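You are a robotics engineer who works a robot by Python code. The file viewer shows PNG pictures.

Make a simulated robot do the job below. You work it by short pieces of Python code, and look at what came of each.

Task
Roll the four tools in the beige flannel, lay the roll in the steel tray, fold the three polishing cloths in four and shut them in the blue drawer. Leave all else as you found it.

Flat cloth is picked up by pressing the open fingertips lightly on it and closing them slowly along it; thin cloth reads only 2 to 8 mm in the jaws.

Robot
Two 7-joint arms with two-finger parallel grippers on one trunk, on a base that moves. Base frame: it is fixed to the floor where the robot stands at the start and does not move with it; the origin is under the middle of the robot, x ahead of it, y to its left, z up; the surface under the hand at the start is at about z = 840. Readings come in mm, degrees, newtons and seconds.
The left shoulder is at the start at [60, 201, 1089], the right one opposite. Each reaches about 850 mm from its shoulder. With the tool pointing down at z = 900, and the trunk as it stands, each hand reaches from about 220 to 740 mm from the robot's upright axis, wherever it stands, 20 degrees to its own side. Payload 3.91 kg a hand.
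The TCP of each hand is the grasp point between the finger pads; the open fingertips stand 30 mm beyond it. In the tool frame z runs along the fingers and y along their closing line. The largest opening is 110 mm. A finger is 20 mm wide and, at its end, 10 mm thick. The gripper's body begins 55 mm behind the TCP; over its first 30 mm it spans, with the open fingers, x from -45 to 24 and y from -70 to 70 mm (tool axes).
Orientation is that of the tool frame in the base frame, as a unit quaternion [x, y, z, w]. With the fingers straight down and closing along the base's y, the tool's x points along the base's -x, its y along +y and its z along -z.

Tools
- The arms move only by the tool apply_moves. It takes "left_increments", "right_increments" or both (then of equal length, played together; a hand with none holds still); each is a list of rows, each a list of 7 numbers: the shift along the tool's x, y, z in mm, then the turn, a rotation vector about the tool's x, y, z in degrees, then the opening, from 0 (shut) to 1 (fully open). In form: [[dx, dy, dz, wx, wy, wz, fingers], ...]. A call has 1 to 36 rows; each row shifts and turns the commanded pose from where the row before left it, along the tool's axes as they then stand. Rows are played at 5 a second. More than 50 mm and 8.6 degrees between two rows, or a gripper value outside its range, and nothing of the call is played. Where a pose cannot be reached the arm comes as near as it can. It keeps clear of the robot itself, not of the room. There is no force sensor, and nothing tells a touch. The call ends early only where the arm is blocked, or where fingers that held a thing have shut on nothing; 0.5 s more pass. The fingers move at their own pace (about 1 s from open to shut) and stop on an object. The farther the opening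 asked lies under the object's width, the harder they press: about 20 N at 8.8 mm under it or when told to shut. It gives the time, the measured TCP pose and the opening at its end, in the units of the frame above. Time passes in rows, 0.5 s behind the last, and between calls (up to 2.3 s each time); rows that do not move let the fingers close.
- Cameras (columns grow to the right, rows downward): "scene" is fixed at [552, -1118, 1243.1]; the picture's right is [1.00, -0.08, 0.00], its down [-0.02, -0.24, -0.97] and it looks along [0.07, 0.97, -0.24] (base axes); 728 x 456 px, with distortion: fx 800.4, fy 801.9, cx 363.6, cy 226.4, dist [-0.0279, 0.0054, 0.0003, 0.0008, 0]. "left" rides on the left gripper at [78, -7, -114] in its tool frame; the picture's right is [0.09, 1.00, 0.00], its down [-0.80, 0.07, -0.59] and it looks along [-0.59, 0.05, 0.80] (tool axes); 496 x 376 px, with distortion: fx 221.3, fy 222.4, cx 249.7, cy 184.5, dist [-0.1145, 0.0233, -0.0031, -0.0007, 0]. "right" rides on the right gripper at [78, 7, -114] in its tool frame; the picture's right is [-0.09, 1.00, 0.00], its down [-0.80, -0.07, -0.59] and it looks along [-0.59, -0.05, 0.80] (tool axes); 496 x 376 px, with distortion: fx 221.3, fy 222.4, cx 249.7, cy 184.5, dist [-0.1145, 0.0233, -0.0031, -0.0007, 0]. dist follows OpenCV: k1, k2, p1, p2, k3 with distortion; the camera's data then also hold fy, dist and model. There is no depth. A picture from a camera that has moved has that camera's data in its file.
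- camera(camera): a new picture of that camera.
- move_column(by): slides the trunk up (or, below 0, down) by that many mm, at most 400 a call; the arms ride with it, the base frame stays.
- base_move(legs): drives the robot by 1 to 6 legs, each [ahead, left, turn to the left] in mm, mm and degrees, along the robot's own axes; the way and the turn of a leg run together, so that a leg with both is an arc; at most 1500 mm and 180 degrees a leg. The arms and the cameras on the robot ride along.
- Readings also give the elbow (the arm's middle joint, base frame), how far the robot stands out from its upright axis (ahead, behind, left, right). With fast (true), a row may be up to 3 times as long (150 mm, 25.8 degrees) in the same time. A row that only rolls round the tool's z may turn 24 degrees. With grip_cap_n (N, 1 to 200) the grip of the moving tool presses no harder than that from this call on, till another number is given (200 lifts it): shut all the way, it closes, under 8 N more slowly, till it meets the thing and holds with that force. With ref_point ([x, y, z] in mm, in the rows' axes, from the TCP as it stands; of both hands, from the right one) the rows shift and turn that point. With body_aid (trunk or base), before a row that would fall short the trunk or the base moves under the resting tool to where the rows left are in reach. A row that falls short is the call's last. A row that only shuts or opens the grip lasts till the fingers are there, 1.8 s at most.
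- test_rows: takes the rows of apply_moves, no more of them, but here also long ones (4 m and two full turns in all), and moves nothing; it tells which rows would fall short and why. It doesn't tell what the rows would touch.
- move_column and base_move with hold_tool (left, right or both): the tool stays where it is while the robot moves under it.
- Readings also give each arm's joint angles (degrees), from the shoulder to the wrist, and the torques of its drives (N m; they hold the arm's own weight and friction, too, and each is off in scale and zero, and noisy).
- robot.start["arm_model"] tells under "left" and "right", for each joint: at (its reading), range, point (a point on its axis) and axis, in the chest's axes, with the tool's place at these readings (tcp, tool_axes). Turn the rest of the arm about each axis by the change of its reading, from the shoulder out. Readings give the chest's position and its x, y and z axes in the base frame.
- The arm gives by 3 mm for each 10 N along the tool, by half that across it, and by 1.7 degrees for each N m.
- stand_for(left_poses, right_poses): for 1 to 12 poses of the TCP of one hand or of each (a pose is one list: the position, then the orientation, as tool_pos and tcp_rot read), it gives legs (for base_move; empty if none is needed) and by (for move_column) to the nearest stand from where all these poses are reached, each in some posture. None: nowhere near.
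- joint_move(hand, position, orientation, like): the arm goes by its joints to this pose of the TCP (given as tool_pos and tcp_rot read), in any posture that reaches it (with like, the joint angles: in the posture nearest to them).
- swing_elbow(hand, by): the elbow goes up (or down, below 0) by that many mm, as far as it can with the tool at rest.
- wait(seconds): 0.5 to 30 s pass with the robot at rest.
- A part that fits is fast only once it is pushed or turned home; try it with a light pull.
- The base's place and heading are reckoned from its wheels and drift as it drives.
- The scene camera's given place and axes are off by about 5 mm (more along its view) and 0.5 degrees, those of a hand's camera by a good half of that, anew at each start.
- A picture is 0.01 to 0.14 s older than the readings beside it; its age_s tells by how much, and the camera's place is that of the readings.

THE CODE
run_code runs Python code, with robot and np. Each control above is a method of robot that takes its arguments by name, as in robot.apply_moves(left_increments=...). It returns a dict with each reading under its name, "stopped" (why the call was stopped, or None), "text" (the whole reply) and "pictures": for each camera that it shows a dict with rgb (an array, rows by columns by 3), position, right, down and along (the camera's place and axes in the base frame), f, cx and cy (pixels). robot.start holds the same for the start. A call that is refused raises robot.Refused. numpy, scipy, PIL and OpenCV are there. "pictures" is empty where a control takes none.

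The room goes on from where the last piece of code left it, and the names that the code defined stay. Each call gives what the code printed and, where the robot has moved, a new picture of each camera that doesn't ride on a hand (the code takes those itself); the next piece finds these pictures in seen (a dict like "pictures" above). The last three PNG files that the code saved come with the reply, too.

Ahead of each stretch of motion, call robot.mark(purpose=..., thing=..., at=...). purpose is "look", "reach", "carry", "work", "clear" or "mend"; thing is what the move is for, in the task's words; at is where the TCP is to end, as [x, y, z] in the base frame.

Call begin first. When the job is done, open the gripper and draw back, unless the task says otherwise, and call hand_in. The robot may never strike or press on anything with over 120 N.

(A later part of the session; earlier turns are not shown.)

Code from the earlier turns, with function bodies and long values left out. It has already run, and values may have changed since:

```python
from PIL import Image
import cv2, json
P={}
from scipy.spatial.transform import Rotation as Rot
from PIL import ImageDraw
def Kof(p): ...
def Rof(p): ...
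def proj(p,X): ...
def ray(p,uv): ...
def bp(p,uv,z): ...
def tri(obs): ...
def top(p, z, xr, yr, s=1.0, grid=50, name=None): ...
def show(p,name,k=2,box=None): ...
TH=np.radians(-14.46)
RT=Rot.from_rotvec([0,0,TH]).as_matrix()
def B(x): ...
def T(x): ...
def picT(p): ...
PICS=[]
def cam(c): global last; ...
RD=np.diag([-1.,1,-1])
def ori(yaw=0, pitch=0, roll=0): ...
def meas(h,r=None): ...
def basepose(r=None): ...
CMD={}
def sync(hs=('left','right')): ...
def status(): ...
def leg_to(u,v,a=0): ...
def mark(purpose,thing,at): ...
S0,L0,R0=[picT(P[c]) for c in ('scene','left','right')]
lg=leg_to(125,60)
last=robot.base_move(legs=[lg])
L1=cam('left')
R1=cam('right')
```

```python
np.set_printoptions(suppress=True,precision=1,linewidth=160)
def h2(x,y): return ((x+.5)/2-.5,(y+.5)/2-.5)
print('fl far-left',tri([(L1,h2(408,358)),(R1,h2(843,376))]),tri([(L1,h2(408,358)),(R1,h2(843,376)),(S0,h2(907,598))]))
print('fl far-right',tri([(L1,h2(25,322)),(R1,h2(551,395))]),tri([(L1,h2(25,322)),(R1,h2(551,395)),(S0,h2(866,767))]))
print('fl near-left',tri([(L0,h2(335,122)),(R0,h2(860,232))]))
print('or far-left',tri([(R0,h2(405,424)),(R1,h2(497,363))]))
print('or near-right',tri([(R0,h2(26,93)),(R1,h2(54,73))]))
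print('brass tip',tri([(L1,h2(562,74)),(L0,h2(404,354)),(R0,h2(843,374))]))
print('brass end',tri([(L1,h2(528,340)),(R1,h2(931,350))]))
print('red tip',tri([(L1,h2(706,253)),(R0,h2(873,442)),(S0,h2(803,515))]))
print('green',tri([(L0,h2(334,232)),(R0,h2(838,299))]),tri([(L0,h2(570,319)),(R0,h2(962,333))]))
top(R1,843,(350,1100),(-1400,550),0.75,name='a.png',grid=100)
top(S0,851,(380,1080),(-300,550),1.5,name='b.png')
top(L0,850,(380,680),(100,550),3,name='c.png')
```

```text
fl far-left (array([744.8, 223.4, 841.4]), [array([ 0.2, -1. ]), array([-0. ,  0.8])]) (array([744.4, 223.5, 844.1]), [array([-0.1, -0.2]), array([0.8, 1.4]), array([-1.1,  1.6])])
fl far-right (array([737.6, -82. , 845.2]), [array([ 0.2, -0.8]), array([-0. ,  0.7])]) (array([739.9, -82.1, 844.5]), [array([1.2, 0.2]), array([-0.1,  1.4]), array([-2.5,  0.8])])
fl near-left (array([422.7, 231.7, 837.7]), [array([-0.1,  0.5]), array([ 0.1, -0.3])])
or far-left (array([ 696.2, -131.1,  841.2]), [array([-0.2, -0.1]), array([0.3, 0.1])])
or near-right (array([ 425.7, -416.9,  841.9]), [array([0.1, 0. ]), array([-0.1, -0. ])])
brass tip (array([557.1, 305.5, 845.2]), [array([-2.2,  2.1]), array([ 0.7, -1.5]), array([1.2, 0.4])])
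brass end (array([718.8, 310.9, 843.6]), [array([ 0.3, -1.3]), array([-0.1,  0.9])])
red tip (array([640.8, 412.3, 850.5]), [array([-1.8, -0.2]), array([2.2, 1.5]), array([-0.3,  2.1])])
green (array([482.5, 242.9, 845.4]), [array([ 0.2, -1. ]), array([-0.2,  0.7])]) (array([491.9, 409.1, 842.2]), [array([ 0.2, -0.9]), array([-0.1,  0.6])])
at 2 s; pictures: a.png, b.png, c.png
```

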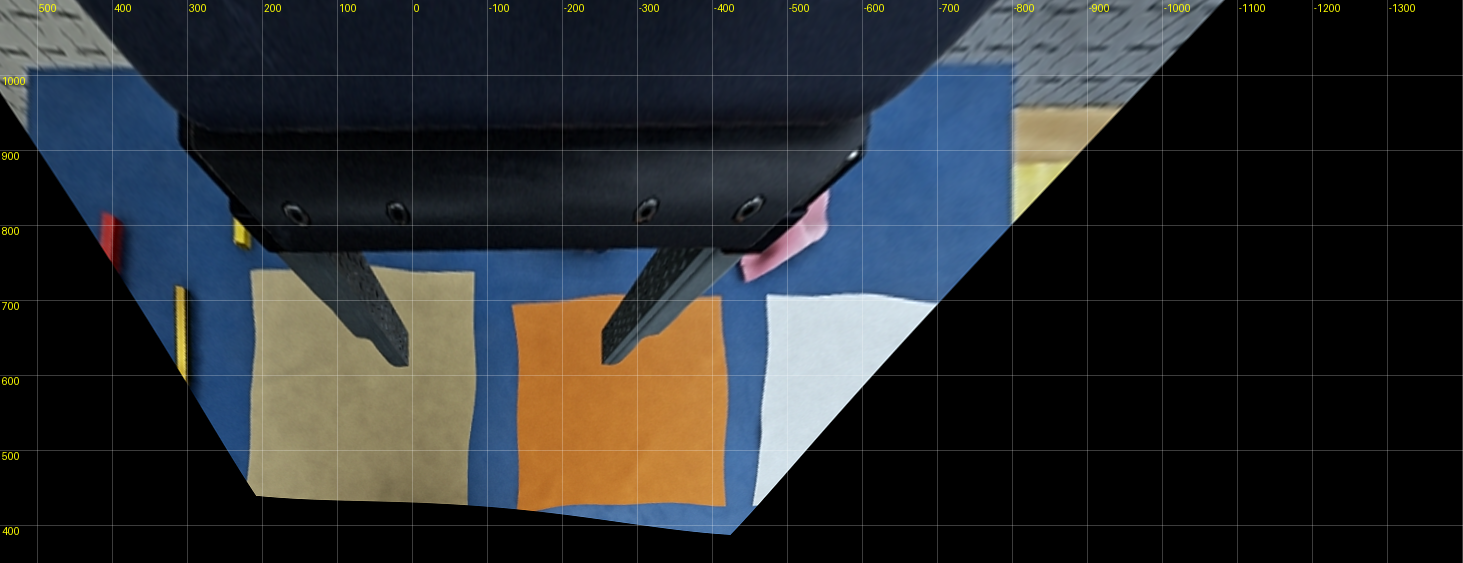

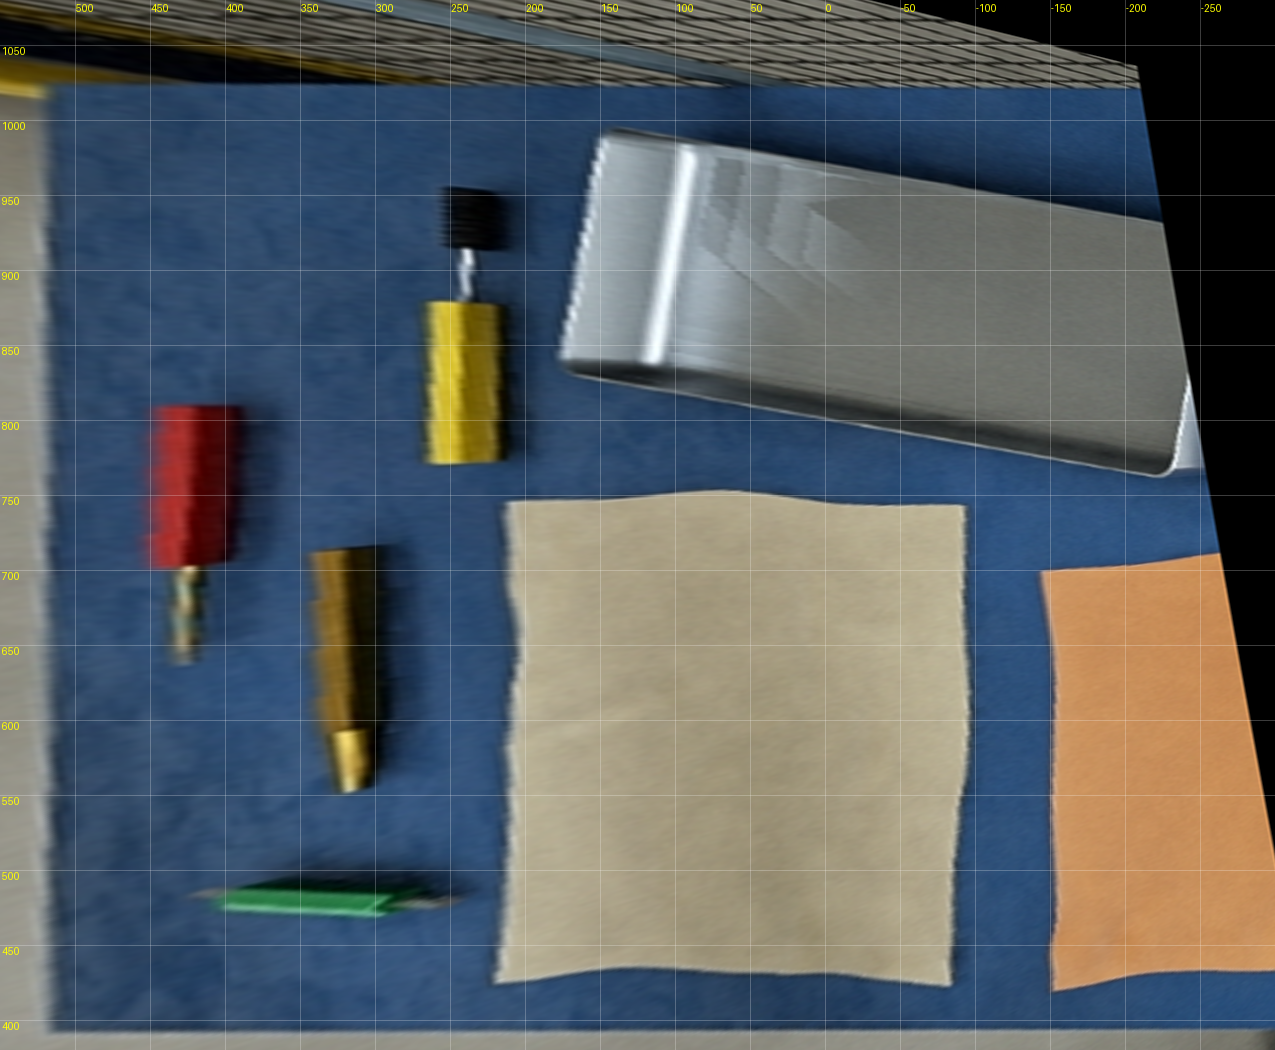

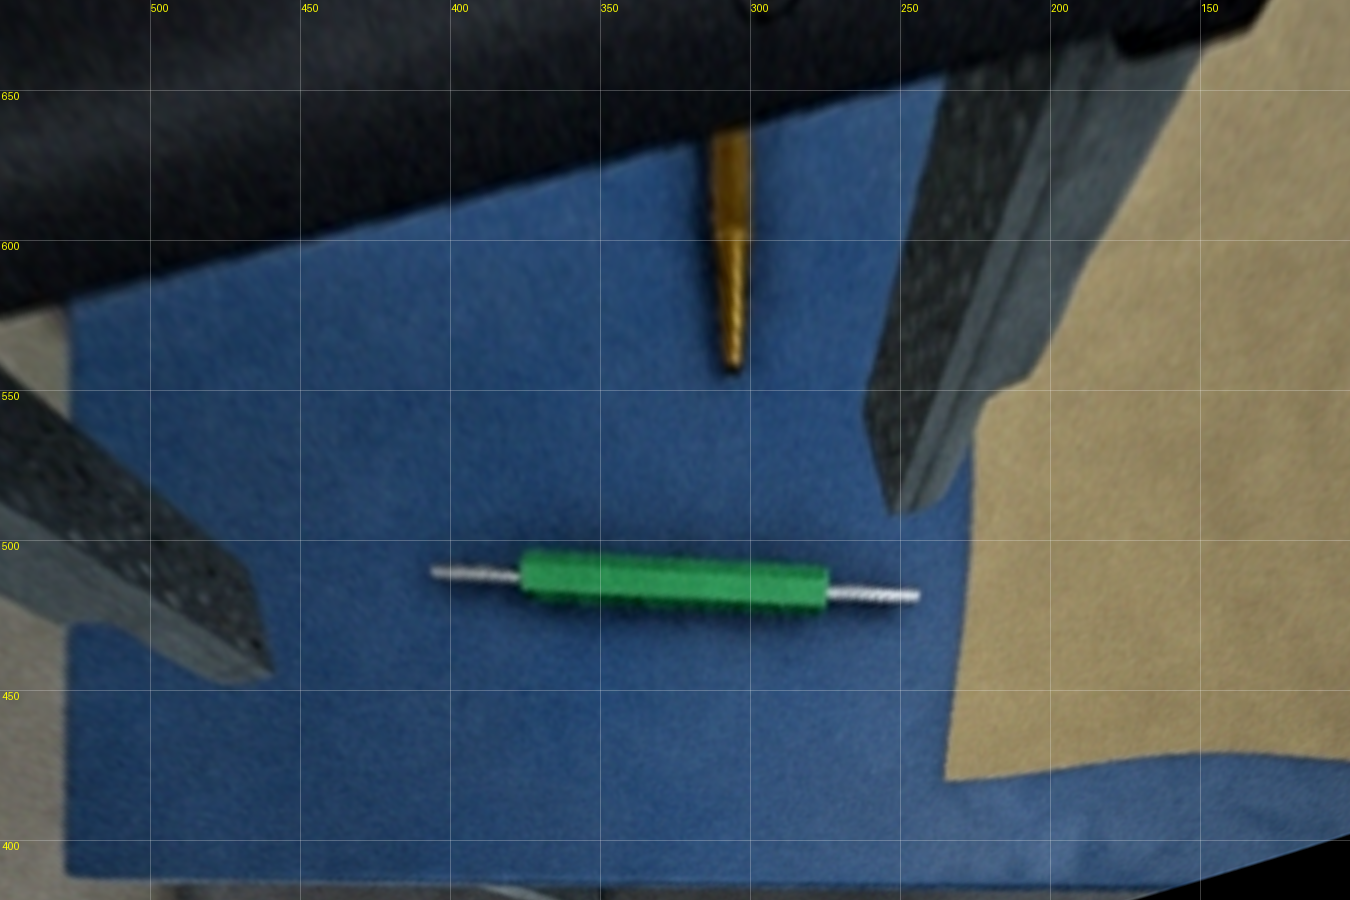

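```python
from scipy.interpolate import PchipInterpolator, CubicSpline
def tipof(h): return CMD[h][0]+30*CMD[h][1][:,2]
def path(h,wps,start=None,kind='pchip'):
    """wps: list of (tip, R or None, width mm or None, nrows); returns list of (tcp,R,g)"""
    p0,R0_,g0=start or CMD[h]
    tips=[p0+30*R0_[:,2]];Rs=[R0_];gs=[g0];ts=[0]
    for tip,R,w,n in wps:
        tips.append(tips[-1] if tip is None else np.array(tip,float)); Rs.append(Rs[-1] if R is None else R)
        gs.append(gs[-1] if w is None else w/110.); ts.append(ts[-1]+n)
    t=np.arange(1,ts[-1]+1)
    if kind=='pchip' and len(ts)>2: P_=PchipInterpolator(ts,np.array(tips))(t)
    else: P_=np.stack([np.interp(t,ts,np.array(tips)[:,i]) for i in range(3)],1)
    from scipy.spatial.transform import Slerp
    RR=Slerp(ts,Rot.from_matrix(np.array(Rs)))(t).as_matrix()
    G=np.interp(t,ts,gs)
    return [(P_[i]-30*RR[i][:,2],RR[i],float(np.clip(G[i],0,1))) for i in range(len(t))]
def torows(h,ps,start=None):
    p,R,g=start or CMD[h]; rows=[]
    for q,Q,g in ps:
        rows.append([*map(float,R.T@(q-p)),*map(float,Rot.from_matrix(R.T@Q).as_rotvec(degrees=True)),g]); p,R=q,Q
    return rows
def mk(L,R_):
    ps={}
    if L is not None: ps['left']=L
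    if R_ is not None: ps['right']=R_
    n=max(len(v) for v in ps.values())
    for h in ps: ps[h]=ps[h]+[ps[h][-1]]*(n-len(ps[h]))
    return ps,{h+'_increments':torows(h,ps[h]) for h in ps}
def lim(kw):
    return {k:(round(max(np.linalg.norm(r[:3]) for r in v),1),round(max(np.linalg.norm(r[3:6]) for r in v),1),len(v)) for k,v in kw.items()}
def test(L=None,R=None):
    ps,kw=mk(L,R); print(lim(kw)); r=robot.test_rows(**kw); print(r['text']); return r
def run(L=None,R=None,quiet=False,**k):
    global last
    ps,kw=mk(L,R)
    last=robot.apply_moves(**kw,**k)
    for h in ps: CMD[h]=list(ps[h][-1])
    if last['stopped']:
        print('STOPPED',last['text']); sync(list(ps))
    if not quiet: status()
    return last['stopped'] is None
ZT=840.
L=path('left',[((643,306,890),ori(1.2),42,4),((645,308.5,852),None,None,2),((645,308.5,842.5),None,None,2)])
test(L)
mark('reach','brass punch',[645,308.5,872.5])
run(L)
p=cam('left'); show(p,'a.png')
```

```text
{'left_increments': (np.float64(22.8), np.float64(0.3), 8)}
every row is in reach
t 4.3 base [127.4  61.8   0.5] chest z 1088.7 stopped None
left tcp [644.1 308.6 874. ] tip [644.1 308.6 844. ] err [-0.9  0.1  1.5] [-0.   0.1  0. ] w 41.8 q [2.1, 46.9, -4.7, 89.4, -23.9, 44.4, 13.0] tq [-6.67, -22.87, 1.17, -4.38, 0.05, 0.14, -0.1]
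right tcp [ 532.6 -114.9 1065.6] tip [ 532.6 -114.9 1035.6] err [-0.8  0.1  0.4] [ 0.  -0.1  0. ] w 110.0 q [-9.6, 15.4, 4.7, 105.9, -22.8, 65.6, 25.0] tq [-3.53, -6.16, 2.61, -5.86, 0.01, 0.12, -0.04]
at 4 s; pictures: scene, a.png
```

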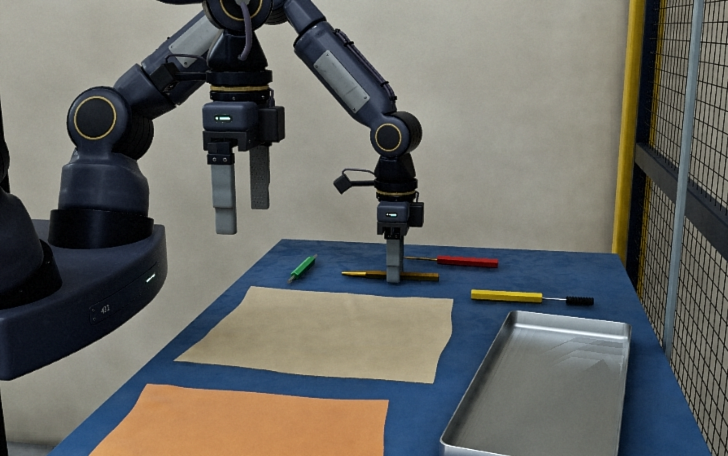

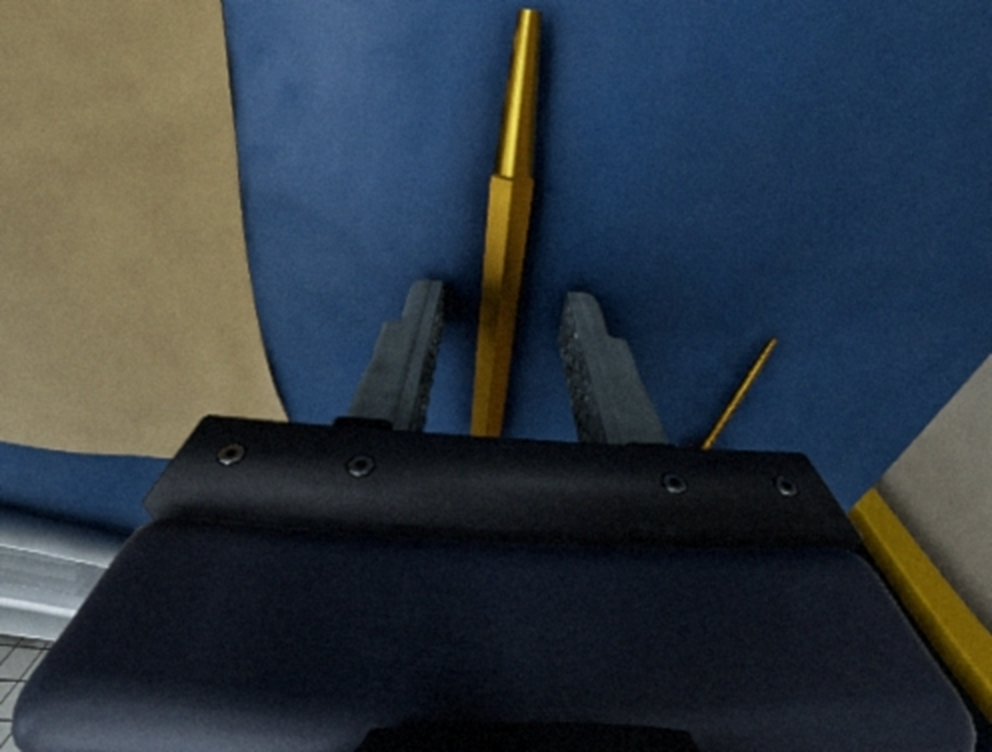

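```python
L2=p
print(tri([(L1,h2(562,74)),(L2,h2(530,10))]), tri([(L1,h2(551,158)),(L2,h2(512,178))]), tri([(L1,h2(706,253)),(L2,h2(774,339))]))
def fingers(p,h,w=None,r=None):
    tp,R=meas(h,r); w=w if w is not None else (r or last)[h+'_width']
    return np.array([tp+R@np.array([x,s*y,30]) for s in (-1,1) for x,y in ((10,w/2),(10,w/2+10),(-10,w/2))])
def overlay(p,pts,name,k=4,box=None):
    box=box or (0,0,p['rgb'].shape[1],p['rgb'].shape[0])
    I=Image.fromarray(p['rgb']).crop(box); I=I.resize((int(I.size[0]*k),int(I.size[1]*k)),Image.LANCZOS); D=ImageDraw.Draw(I)
    for u,v in proj(p,pts):
        x,y=(u+.5-box[0])*k,(v+.5-box[1])*k; D.ellipse([x-2,y-2,x+2,y+2],fill=(255,0,0))
    I.save(name)
overlay(L2,fingers(L2,'left'),'a.png',8,(170,110,340,230))
S2=picT(seen['scene'])
overlay(S2,fingers(L2,'left'),'b.png',8,(330,230,460,300))
```

```text
(array([554.7, 307.2, 848.9]), [array([ 0.2, -0.2]), array([-0.5,  0.3])]) (array([597.4, 308. , 846.1]), [array([0.1, 0.3]), array([-0.2, -0.5])]) (array([639.7, 413.3, 853.5]), [array([ 0., -0.]), array([-0.,  0.])])
at 4 s; pictures: a.png, b.png
```

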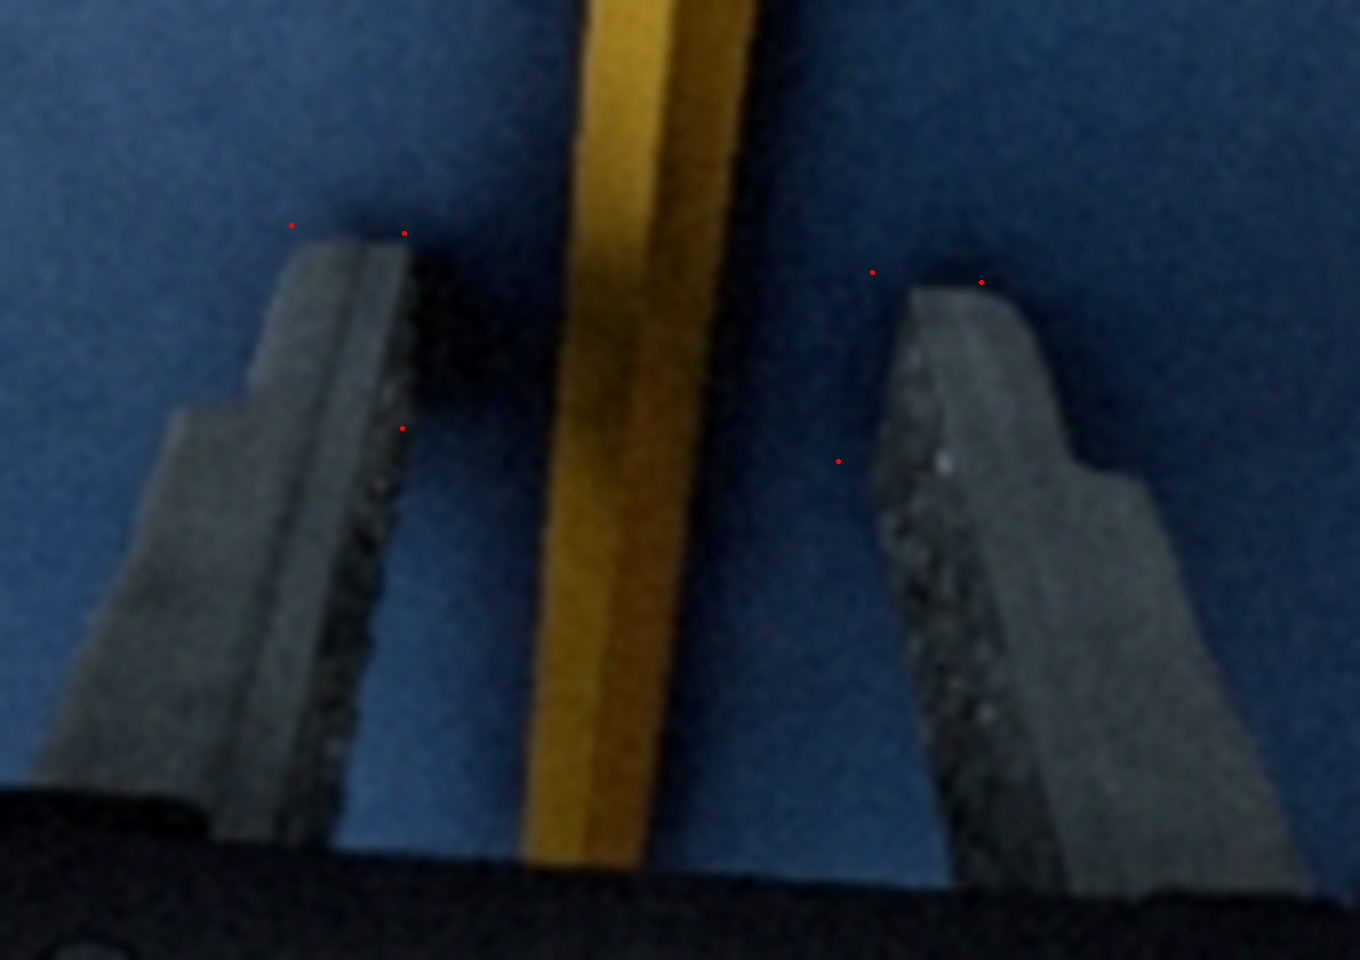

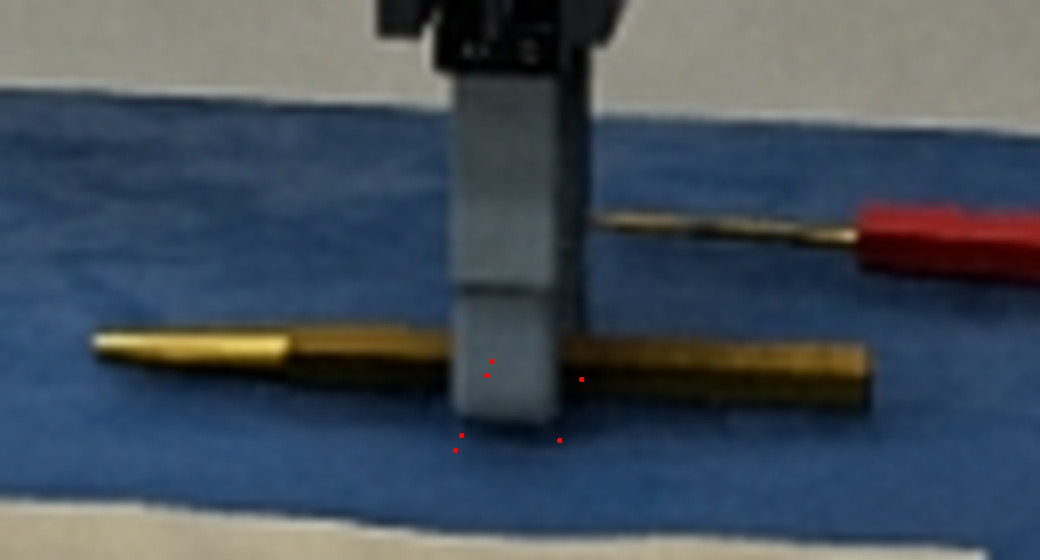

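```python
def grip(lw=None,rw=None,**k):
    L=path('left',[(None,None,lw,1)]) if lw is not None else None
    R=path('right',[(None,None,rw,1)]) if rw is not None else None
    return run(L,R,**k)
grip(0)
if last['left_width']>6:
    L=path('left',[((645,300,885),ori(-3),None,3),((647,180,905),ori(-48),None,6),((648,68,880),ori(-90),None,5),((648,63.5,856),None,None,2),((648,63.5,845.5),None,None,2)])
    test(L)
    mark('carry','brass punch',[648,63.5,875.5])
    run(L)
    p=cam('left'); show(p,'a.png'); show(cam('right'),'b.png')
```

```text
t 5.5 base [127.4  61.8   0.5] chest z 1088.7 stopped None
left tcp [643.8 308.1 874.3] tip [643.7 308.1 844.3] err [-1.2 -0.4  1.8] [-0.   0.1  0. ] w 13.5 q [2.0, 46.8, -4.8, 89.5, -24.0, 44.4, 13.1] tq [-5.92, -20.74, 1.28, -4.44, 0.09, 0.2, -0.1]
right tcp [ 532.6 -114.9 1065.5] tip [ 532.6 -114.9 1035.5] err [-0.8  0.1  0.3] [ 0.  -0.1  0. ] w 110.0 q [-9.6, 15.4, 4.7, 105.9, -22.8, 65.6, 25.0] tq [-3.43, -5.91, 2.67, -5.93, 0.01, 0.12, -0.02]
{'left_increments': (np.float64(28.6), np.float64(8.4), 18)}
every row is in reach
t 9.6 base [127.4  61.8   0.5] chest z 1088.5 stopped None
left tcp [646.8  62.6 876.3] tip [646.9  62.6 846.3] err [-1.2 -0.9  0.8] [ 0.1 -0.2 -0.1] w 13.5 q [-12.4, 62.5, 16.3, 78.5, -41.6, 55.8, -40.6] tq [-6.75, -26.44, 2.91, -4.85, -0.11, 0.09, -0.09]
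right tcp [ 532.6 -115.5 1065.3] tip [ 532.6 -115.5 1035.3] err [-0.7 -0.5  0.1] [ 0.  -0.1  0. ] w 110.0 q [-9.6, 15.3, 4.7, 106.0, -22.8, 65.6, 25.0] tq [-3.49, -6.31, 2.66, -6.15, 0.08, 0.22, -0.04]
at 10 s; pictures: scene, a.png, b.png
```

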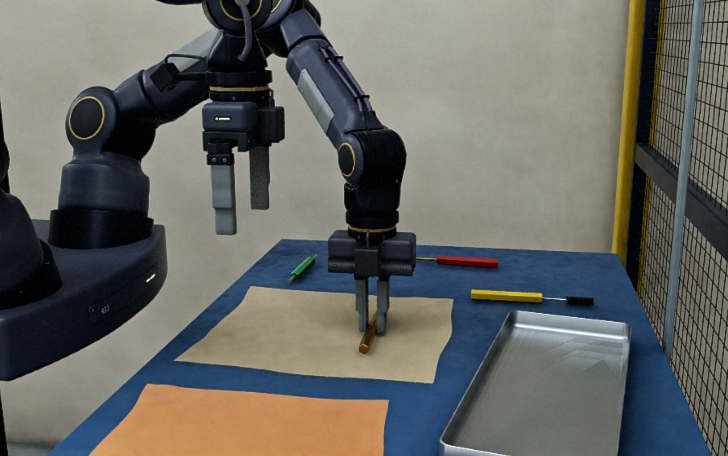

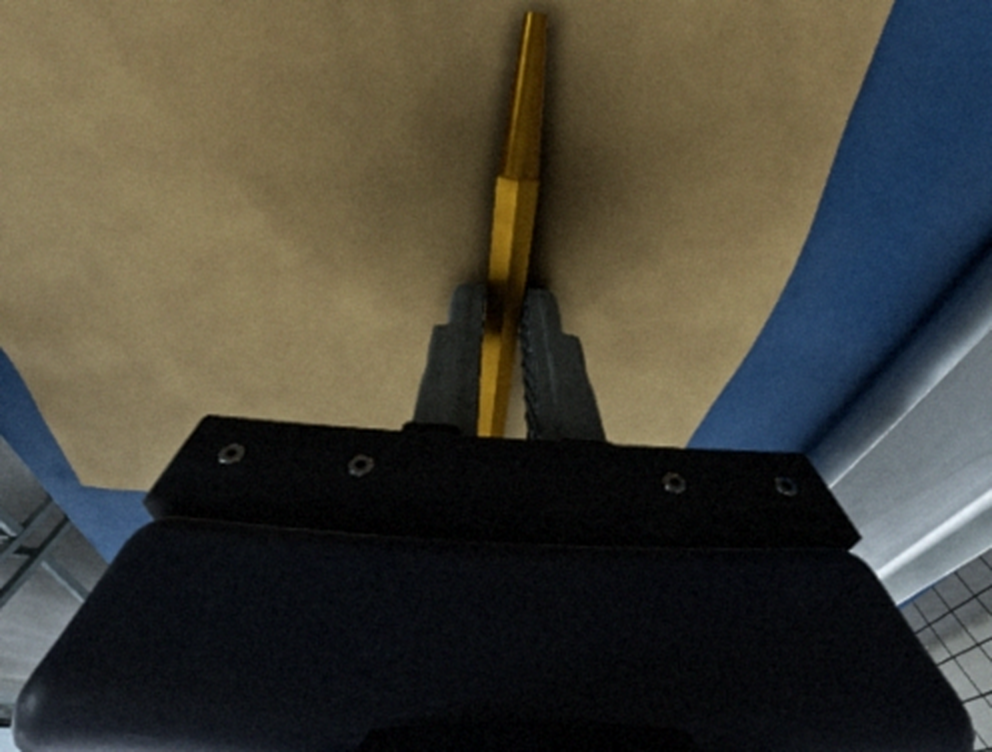

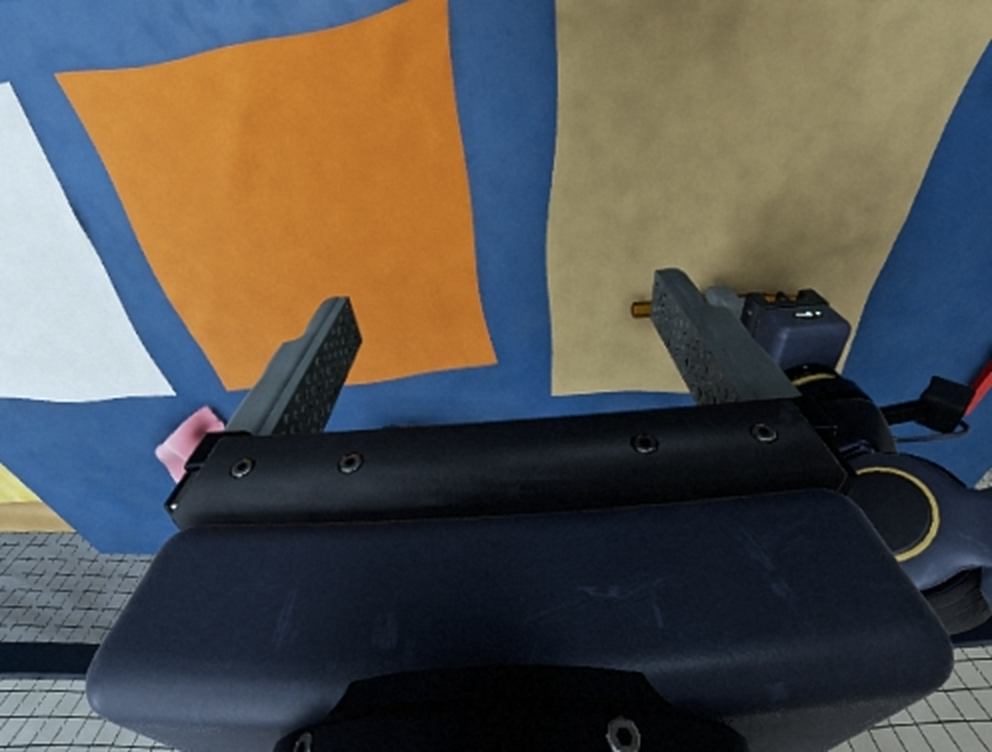

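```python
def oriT(yaw,tilt):
    # tilt about the closing axis, fingers leaning toward tool -x (away from camera side)
    return Rot.from_rotvec([0,0,np.radians(yaw)]).as_matrix()@ori(0,tilt)
mark('clear','brass punch',[648,63.5,905])
grip(24,quiet=True)
L=path('left',[((650,68,880),None,26,2),((740,160,905),oriT(-45,5),36,6),((825,227,885),oriT(-1,10),42,6)])
L2_=path('left',[((835,227,843),None,None,3)],start=L[-1])
r=test(L+L2_)
if 'every row' in r['text']:
    mark('reach','yellow brush',[830,227,873])
    run(L)
    p=cam('left'); show(p,'a.png'); top(p,848,(700,950),(120,330),4,name='b.png',grid=20)
```

```text
{'left_increments': (np.float64(27.4), np.float64(7.5), 17)}
every row is in reach
t 14.4 base [127.4  61.8   0.5] chest z 1088.5 stopped None
left tcp [818.8 228.2 915.6] tip [824.  228.2 886.1] err [-1.   1.1  1.1] [ 0.2 -0.1  0.2] w 42.5 q [-4.4, 66.8, 0.2, 45.3, -23.8, 60.8, 12.0] tq [-7.75, -27.99, 1.22, -6.61, 0.07, -0.14, -0.13]
right tcp [ 532.4 -115.1 1065.6] tip [ 532.4 -115.1 1035.6] err [-0.9 -0.1  0.4] [ 0.  -0.1  0. ] w 110.0 q [-9.6, 15.3, 4.7, 106.0, -22.8, 65.6, 25.0] tq [-3.43, -5.95, 2.54, -6.02, -0.01, 0.14, -0.03]
at 14 s; pictures: scene, a.png, b.png
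```

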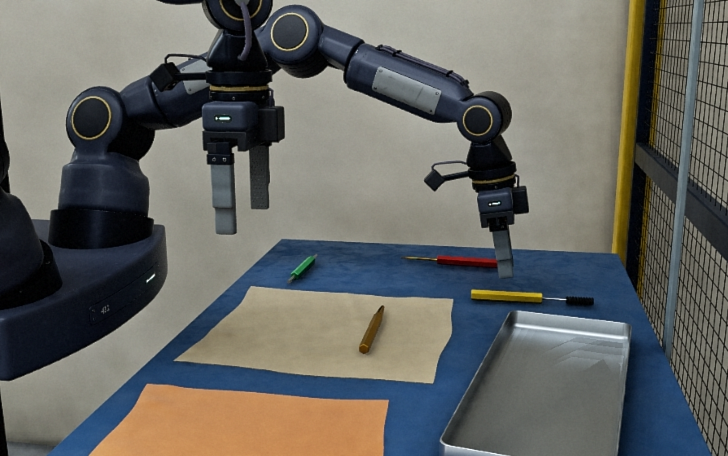

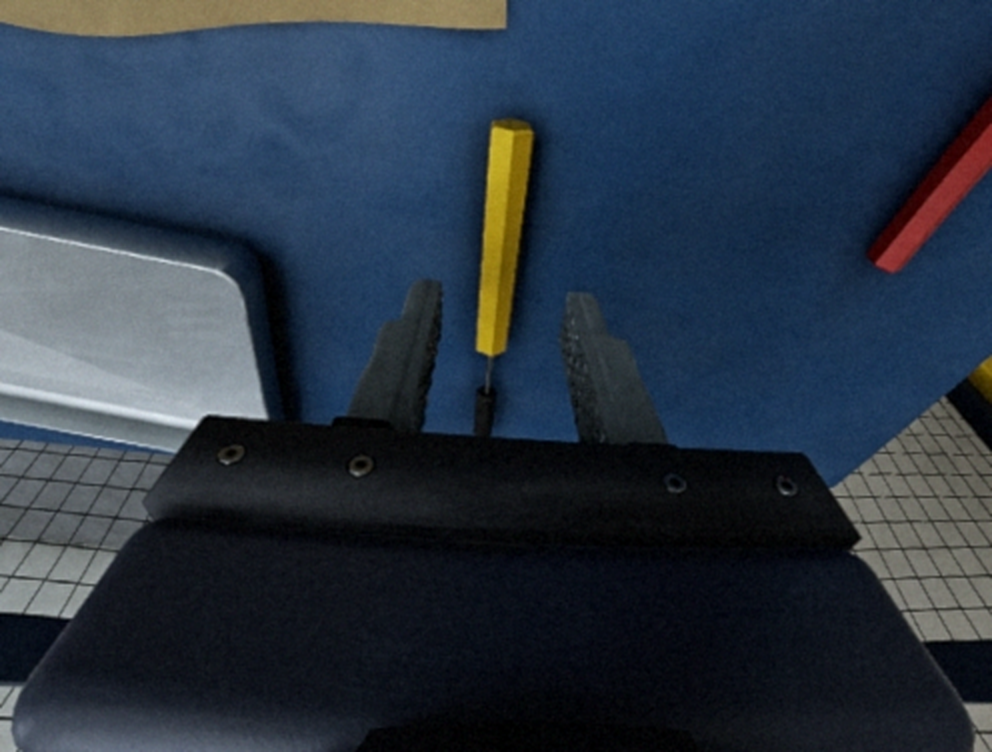

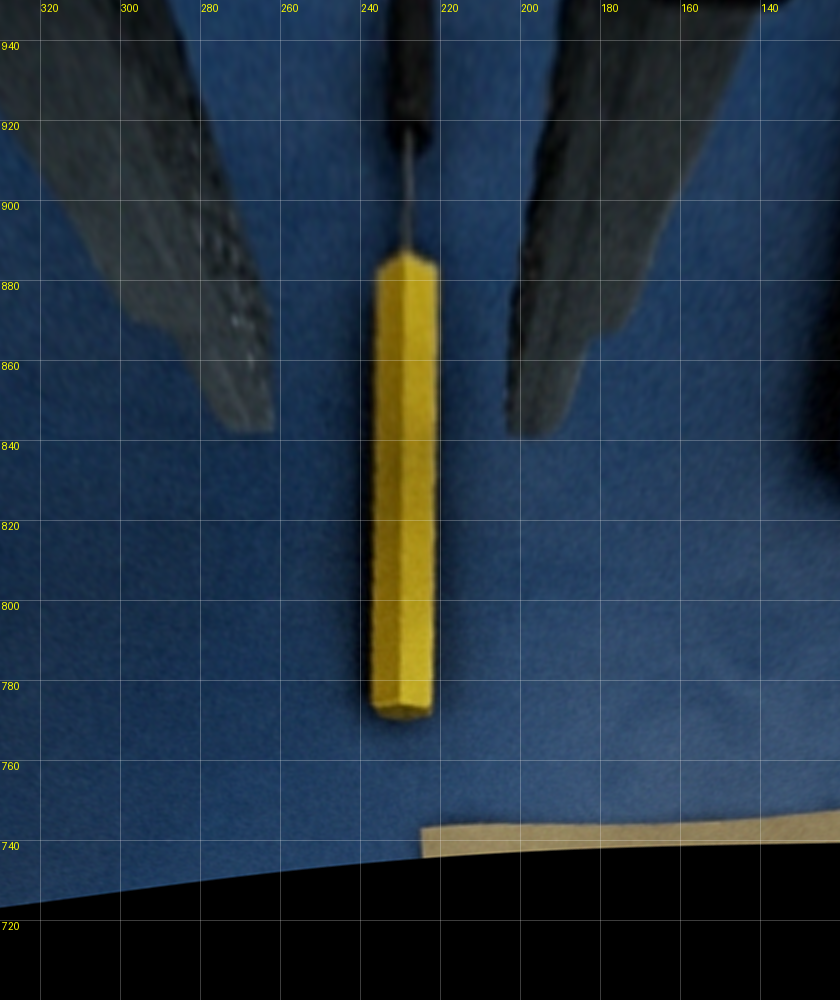

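```python
mark('reach','yellow brush',[833,227,874])
run(path('left',[((837,226.6,853),None,None,2),((838,226.6,843.5),None,None,2)]))
grip(0)
if last['left_width']>6:
    L=path('left',[((830,226,885),oriT(-3,10),None,3),((725,165,905),oriT(-47,10),None,6),((620,99,882),oriT(-90,10),None,6),((616.5,96,857),None,None,2),((616.5,96,846),None,None,2)])
    r=test(L)
    mark('carry','yellow brush',[616.5,101,875.5])
    run(L)
    p=cam('left'); show(p,'a.png')
```

```text
t 15.5 base [127.4  61.8   0.5] chest z 1088.5 stopped None
left tcp [831.5 227.2 873.8] tip [836.7 227.2 844.3] err [-1.3  0.5  0.8] [ 0.2 -0.1  0.1] w 42.5 q [-3.1, 73.4, 0.1, 39.3, -23.7, 59.8, 10.9] tq [-8.1, -29.15, 0.92, -6.64, -0.02, -0.14, -0.09]
right tcp [ 532.5 -115.2 1065.5] tip [ 532.5 -115.2 1035.5] err [-0.8 -0.2  0.3] [ 0.  -0.1  0. ] w 110.0 q [-9.6, 15.3, 4.7, 106.0, -22.8, 65.6, 25.0] tq [-3.46, -5.97, 2.6, -5.95, 0.03, 0.14, -0.03]
t 16.7 base [127.4  61.8   0.5] chest z 1088.5 stopped None
left tcp [831.8 227.4 873.9] tip [836.9 227.4 844.4] err [-1.   0.7  0.9] [0.2 0.1 0.1] w 14.8 q [-3.1, 73.6, 0.1, 39.0, -23.7, 60.1, 10.7] tq [-8.01, -29.78, 0.87, -6.34, -0.03, -0.2, -0.06]
right tcp [ 532.6 -115.1 1065.5] tip [ 532.6 -115.1 1035.5] err [-0.7 -0.2  0.3] [ 0.  -0.1  0. ] w 110.0 q [-9.6, 15.3, 4.7, 106.0, -22.8, 65.6, 25.0] tq [-3.49, -6.12, 2.65, -5.86, 0.03, 0.14, -0.04]
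{'left_increments': (np.float64(25.5), np.float64(7.3), 19)}
every row is in reach
t 20.9 base [127.4  61.8   0.5] chest z 1089.2 stopped None
left tcp [614.9 101.9 875.8] tip [615.   96.8 846.2] err [-1.6  0.7  0.3] [ 0.2 -0.1  0.4] w 14.8 q [-1.9, 54.8, 19.3, 92.8, -38.9, 43.6, -45.5] tq [-6.73, -22.86, 2.74, -3.51, 0.02, -0.26, -0.03]
right tcp [ 532.6 -115.1 1065.5] tip [ 532.6 -115.1 1035.5] err [-0.7 -0.2  0.3] [ 0.  -0.1  0. ] w 110.0 q [-9.6, 15.4, 4.7, 106.0, -22.8, 65.5, 25.0] tq [-3.5, -6.18, 2.57, -5.87, 0.02, 0.16, -0.02]
at 21 s; pictures: scene, a.png
```

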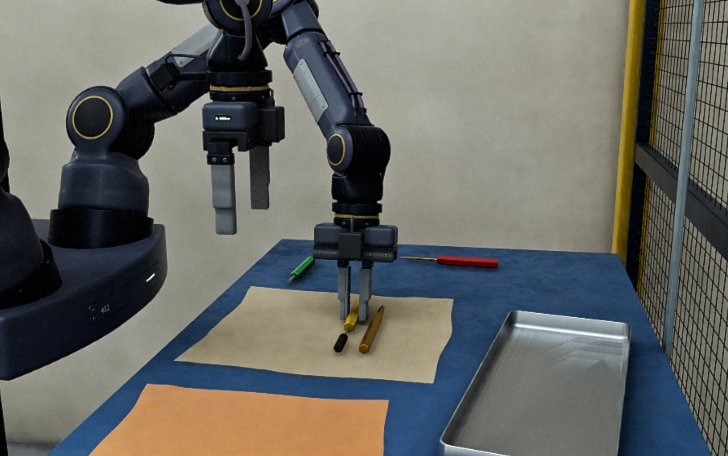

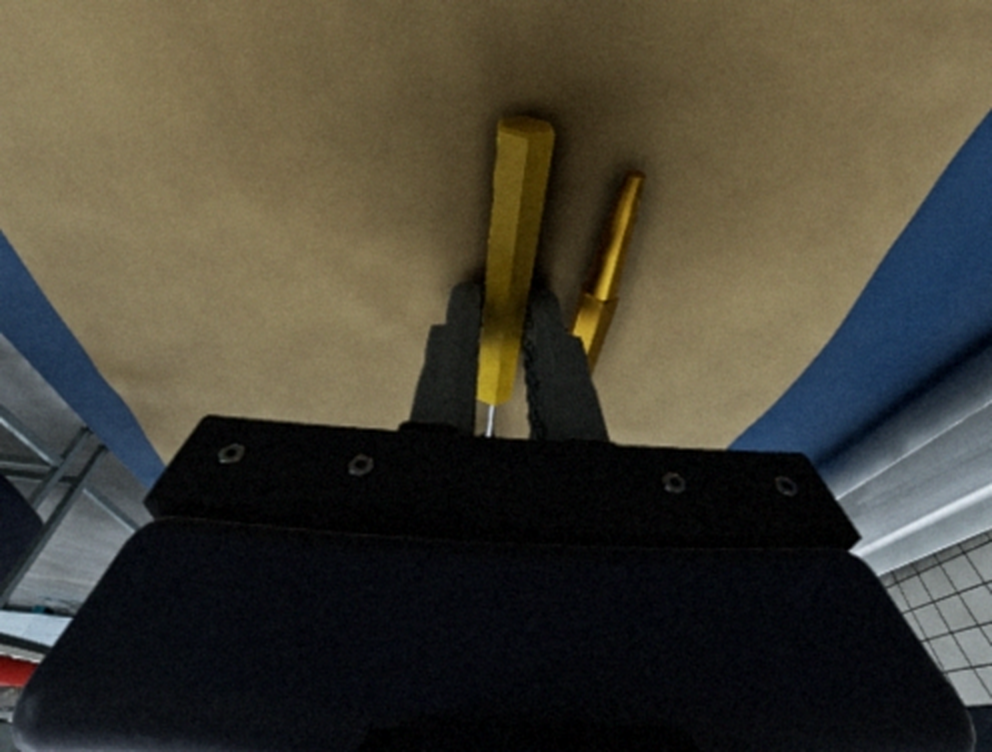

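```python
mark('clear','yellow brush',[618,104,905])
grip(21,quiet=True)
L=path('left',[((617,98,880),None,22,2),((680,255,905),oriT(-47,5),34,6),((738,405,885),oriT(-3.5,0),42,6)])
L2_=path('left',[((745,405,843),None,None,3)],start=L[-1])
r=test(L+L2_)
if 'every row' in r['text']:
    mark('reach','red tool',[745,405,873])
    run(L)
    p=cam('left'); show(p,'a.png'); top(p,848,(610,850),(300,500),4,name='b.png',grid=20)
```

```text
{'left_increments': (np.float64(36.0), np.float64(7.3), 17)}
every row is in reach
t 25.8 base [127.4  61.8   0.5] chest z 1089.2 stopped None
left tcp [736.1 405.8 916.4] tip [736.1 405.9 886.4] err [-1.9  0.8  1.4] [ 0.2 -0.1  0. ] w 40.8 q [11.6, 54.5, -0.9, 57.7, -21.1, 64.7, -7.3] tq [-7.93, -26.25, 1.25, -6.37, -0.02, 0.07, -0.01]
right tcp [ 532.6 -114.6 1065.6] tip [ 532.6 -114.6 1035.6] err [-0.7  0.3  0.4] [ 0.  -0.1  0. ] w 110.0 q [-9.6, 15.4, 4.7, 106.0, -22.8, 65.5, 25.0] tq [-3.52, -5.92, 2.63, -5.91, 0.01, 0.1, -0.03]
at 26 s; pictures: scene, a.png, b.png
```

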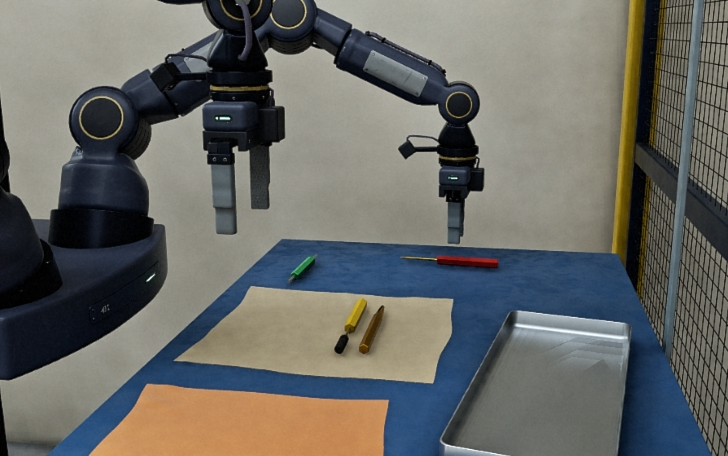

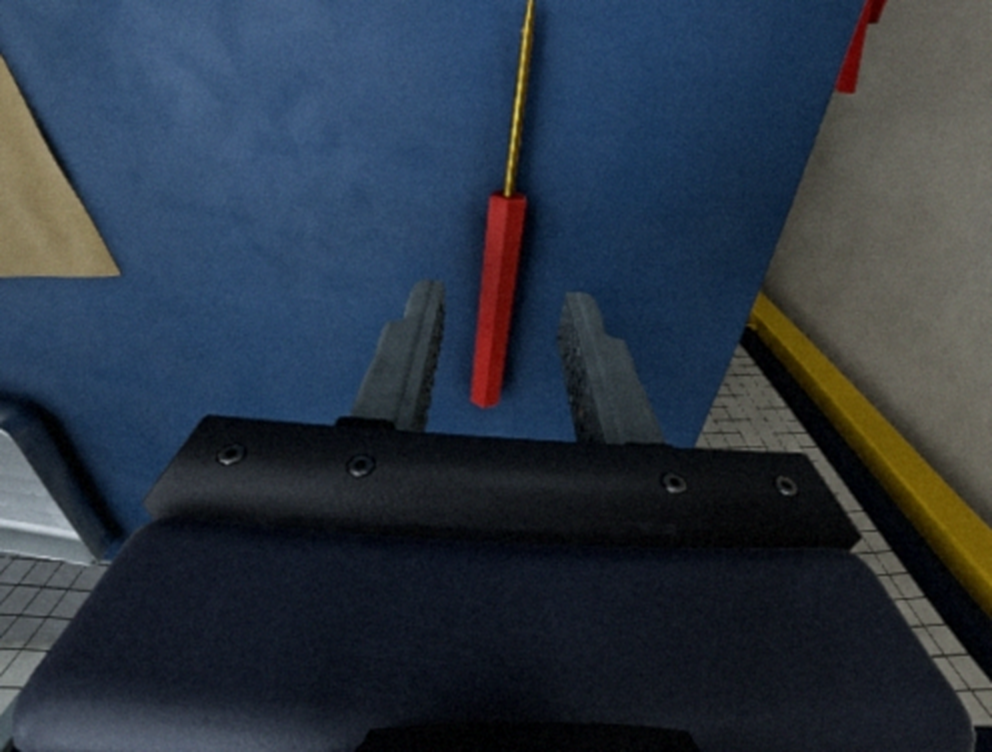

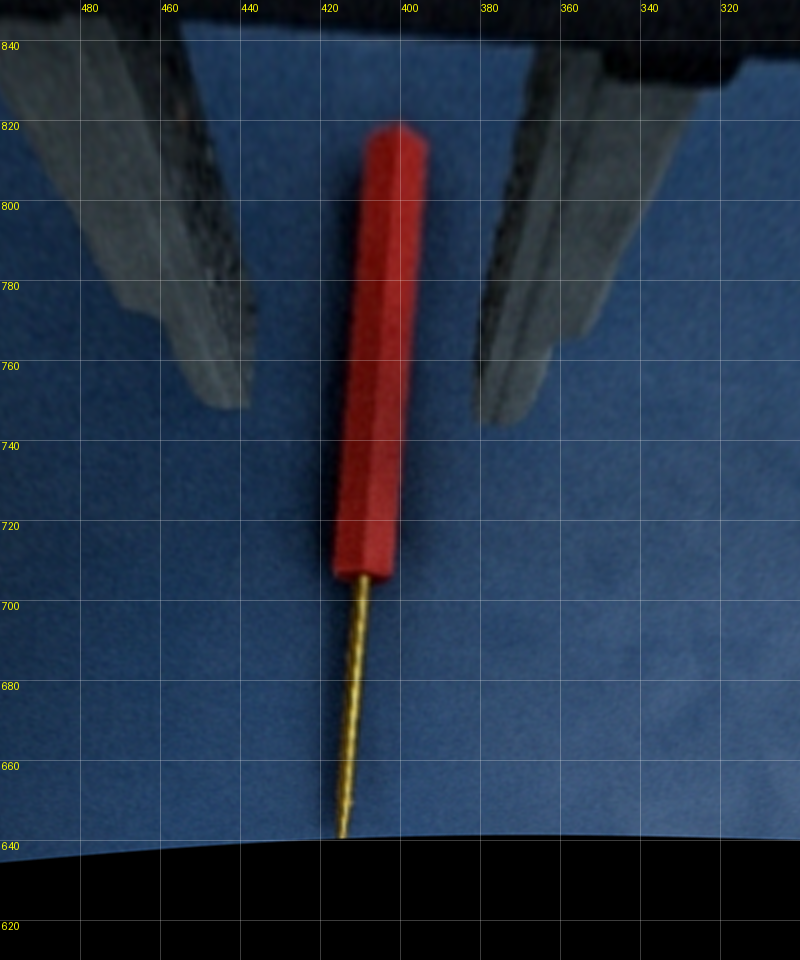

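```python
run(path('left',[((745,404,853),oriT(-4.5,0),None,2),((746,404,843.3),None,None,2)]),quiet=True)
grip(0)
if last['left_width']>6:
    L=path('left',[((742,398,885),oriT(-7,0),None,3),((685,235,905),oriT(-48,0),None,6),((634,66,890),oriT(-90,0),None,6),((633,59,868),None,None,2),((633,59,858),None,None,2)])
    r=test(L)
    mark('carry','red tool',[633,59,888])
    run(L)
    p=cam('left'); show(p,'a.png'); show(picT(robot.camera(camera='scene')['pictures']['scene']),'b.png',8,(310,280,430,370))
```

```text
t 28.0 base [127.4  61.8   0.5] chest z 1088.8 stopped None
left tcp [744.  404.  874.6] tip [744.2 404.1 844.6] err [-2.  -0.   1.3] [ 0.3 -0.3  0.1] w 15.0 q [13.5, 59.5, 0.7, 55.6, -23.2, 61.7, -7.4] tq [-7.62, -27.66, 1.26, -6.07, -0.02, 0.04, -0.09]
right tcp [ 532.6 -114.6 1065.6] tip [ 532.6 -114.6 1035.6] err [-0.7  0.3  0.4] [ 0.  -0.1  0. ] w 110.0 q [-9.6, 15.3, 4.7, 106.0, -22.8, 65.6, 25.0] tq [-3.49, -6.26, 2.63, -5.9, -0.01, 0.13, -0.04]
{'left_increments': (np.float64(36.8), np.float64(7.0), 19)}
every row is in reach
t 32.7 base [127.4  61.8   0.5] chest z 1089.0 stopped None
left tcp [632.3  58.3 888.4] tip [632.3  58.4 858.4] err [-0.7 -0.7  0.4] [0.2 0.  0.2] w 14.8 q [-13.6, 60.2, 16.2, 81.5, -40.6, 55.6, -38.9] tq [-6.28, -25.03, 2.48, -4.36, -0.03, -0.1, -0.09]
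right tcp [ 532.6 -115.5 1065.4] tip [ 532.6 -115.5 1035.4] err [-0.7 -0.5  0.2] [ 0.  -0.1  0. ] w 110.0 q [-9.6, 15.4, 4.7, 106.0, -22.8, 65.5, 25.0] tq [-3.52, -6.07, 2.59, -5.84, 0.01, 0.12, -0.03]
at 33 s; pictures: scene, a.png, b.png
```

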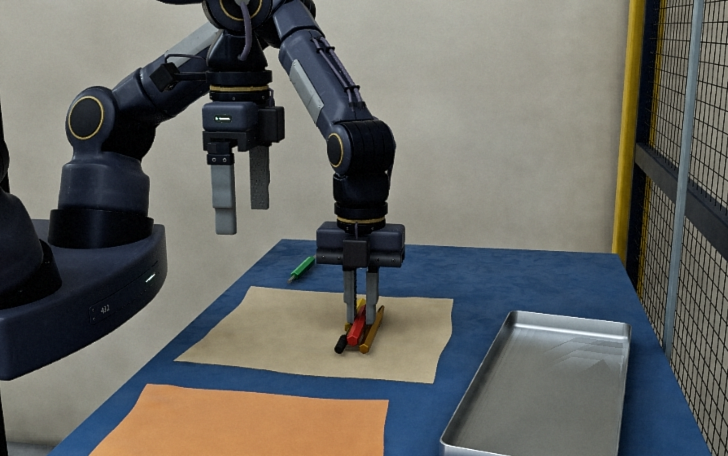

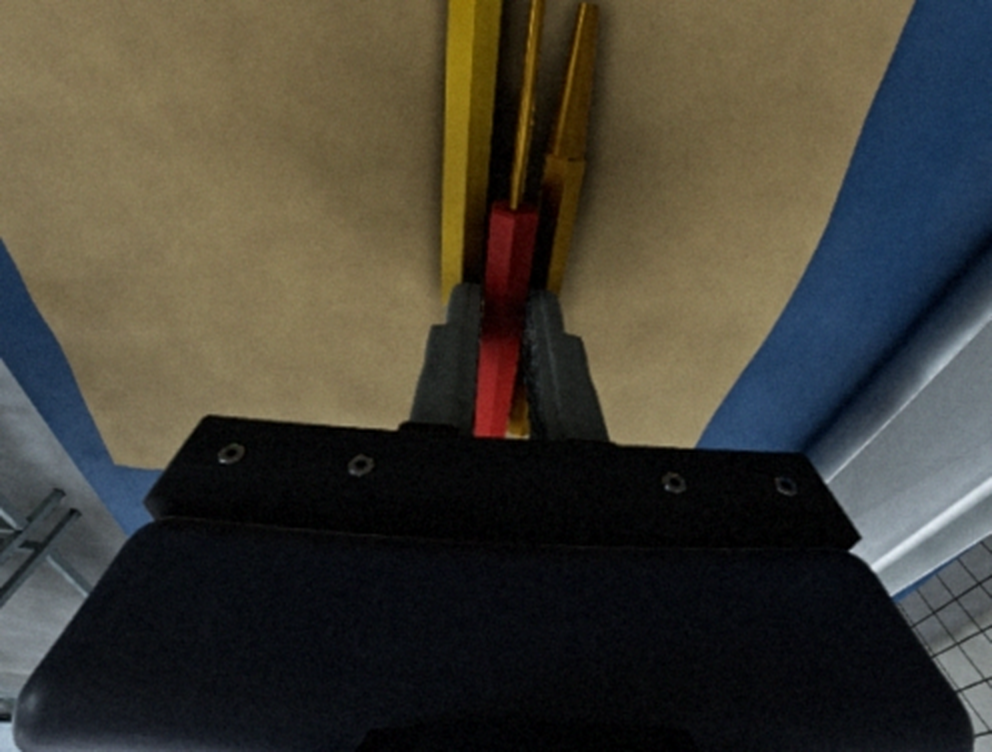

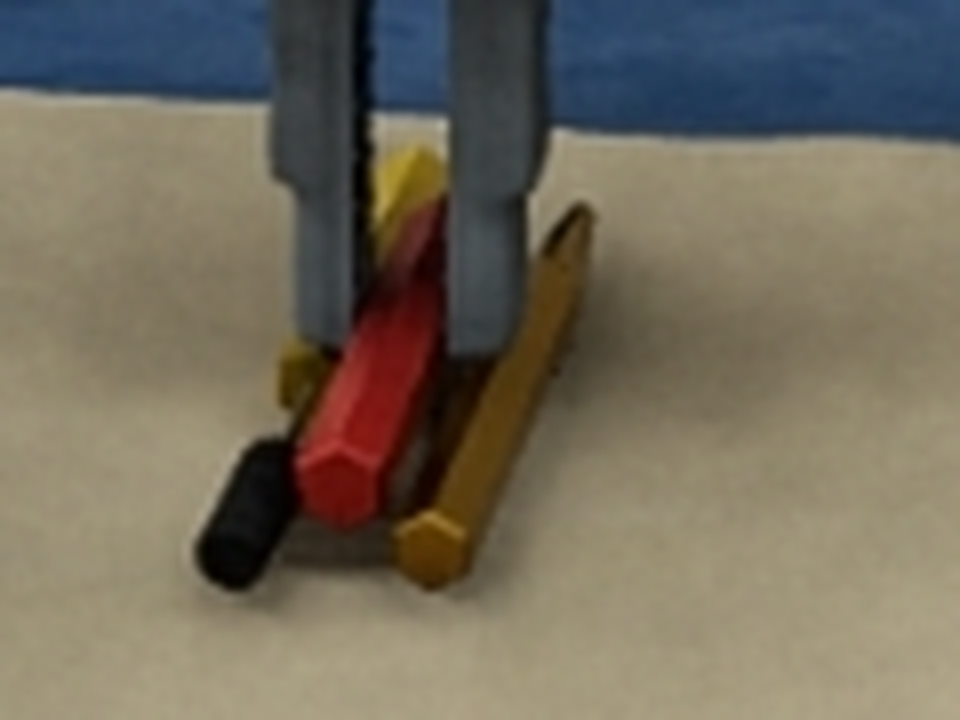

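```python
mark('clear','red tool',[633,62,915])
grip(22,quiet=True)
L=path('left',[((630,64,888),None,24,2),((555,200,905),oriT(-91.5,0),36,5),((487.5,322,885),oriT(-93,0),42,5)])
mark('reach','green tool',[487,325,873])
run(L)
p=cam('left'); top(p,848,(420,560),(220,440),4,name='b.png',grid=20);show(cam('scene'),'a.png',8,(310,280,430,370))
```

```text
t 37.5 base [127.4  61.8   0.5] chest z 1089.0 stopped None
left tcp [486.1 321.5 915.6] tip [486.3 321.5 885.6] err [-1.4 -0.5  0.6] [ 0.  -0.3  0.1] w 42.8 q [18.2, 23.7, 12.3, 123.6, -42.8, 38.3, -65.1] tq [-4.29, -14.61, 1.71, -3.48, 0.05, 0.12, -0.05]
right tcp [ 532.6 -114.7 1065.6] tip [ 532.6 -114.7 1035.6] err [-0.7  0.2  0.4] [ 0.  -0.1  0. ] w 110.0 q [-9.5, 15.5, 4.7, 105.9, -22.8, 65.5, 25.0] tq [-3.55, -6.13, 2.6, -5.79, 0.01, 0.12, -0.04]
at 38 s; pictures: scene, b.png, a.png
```

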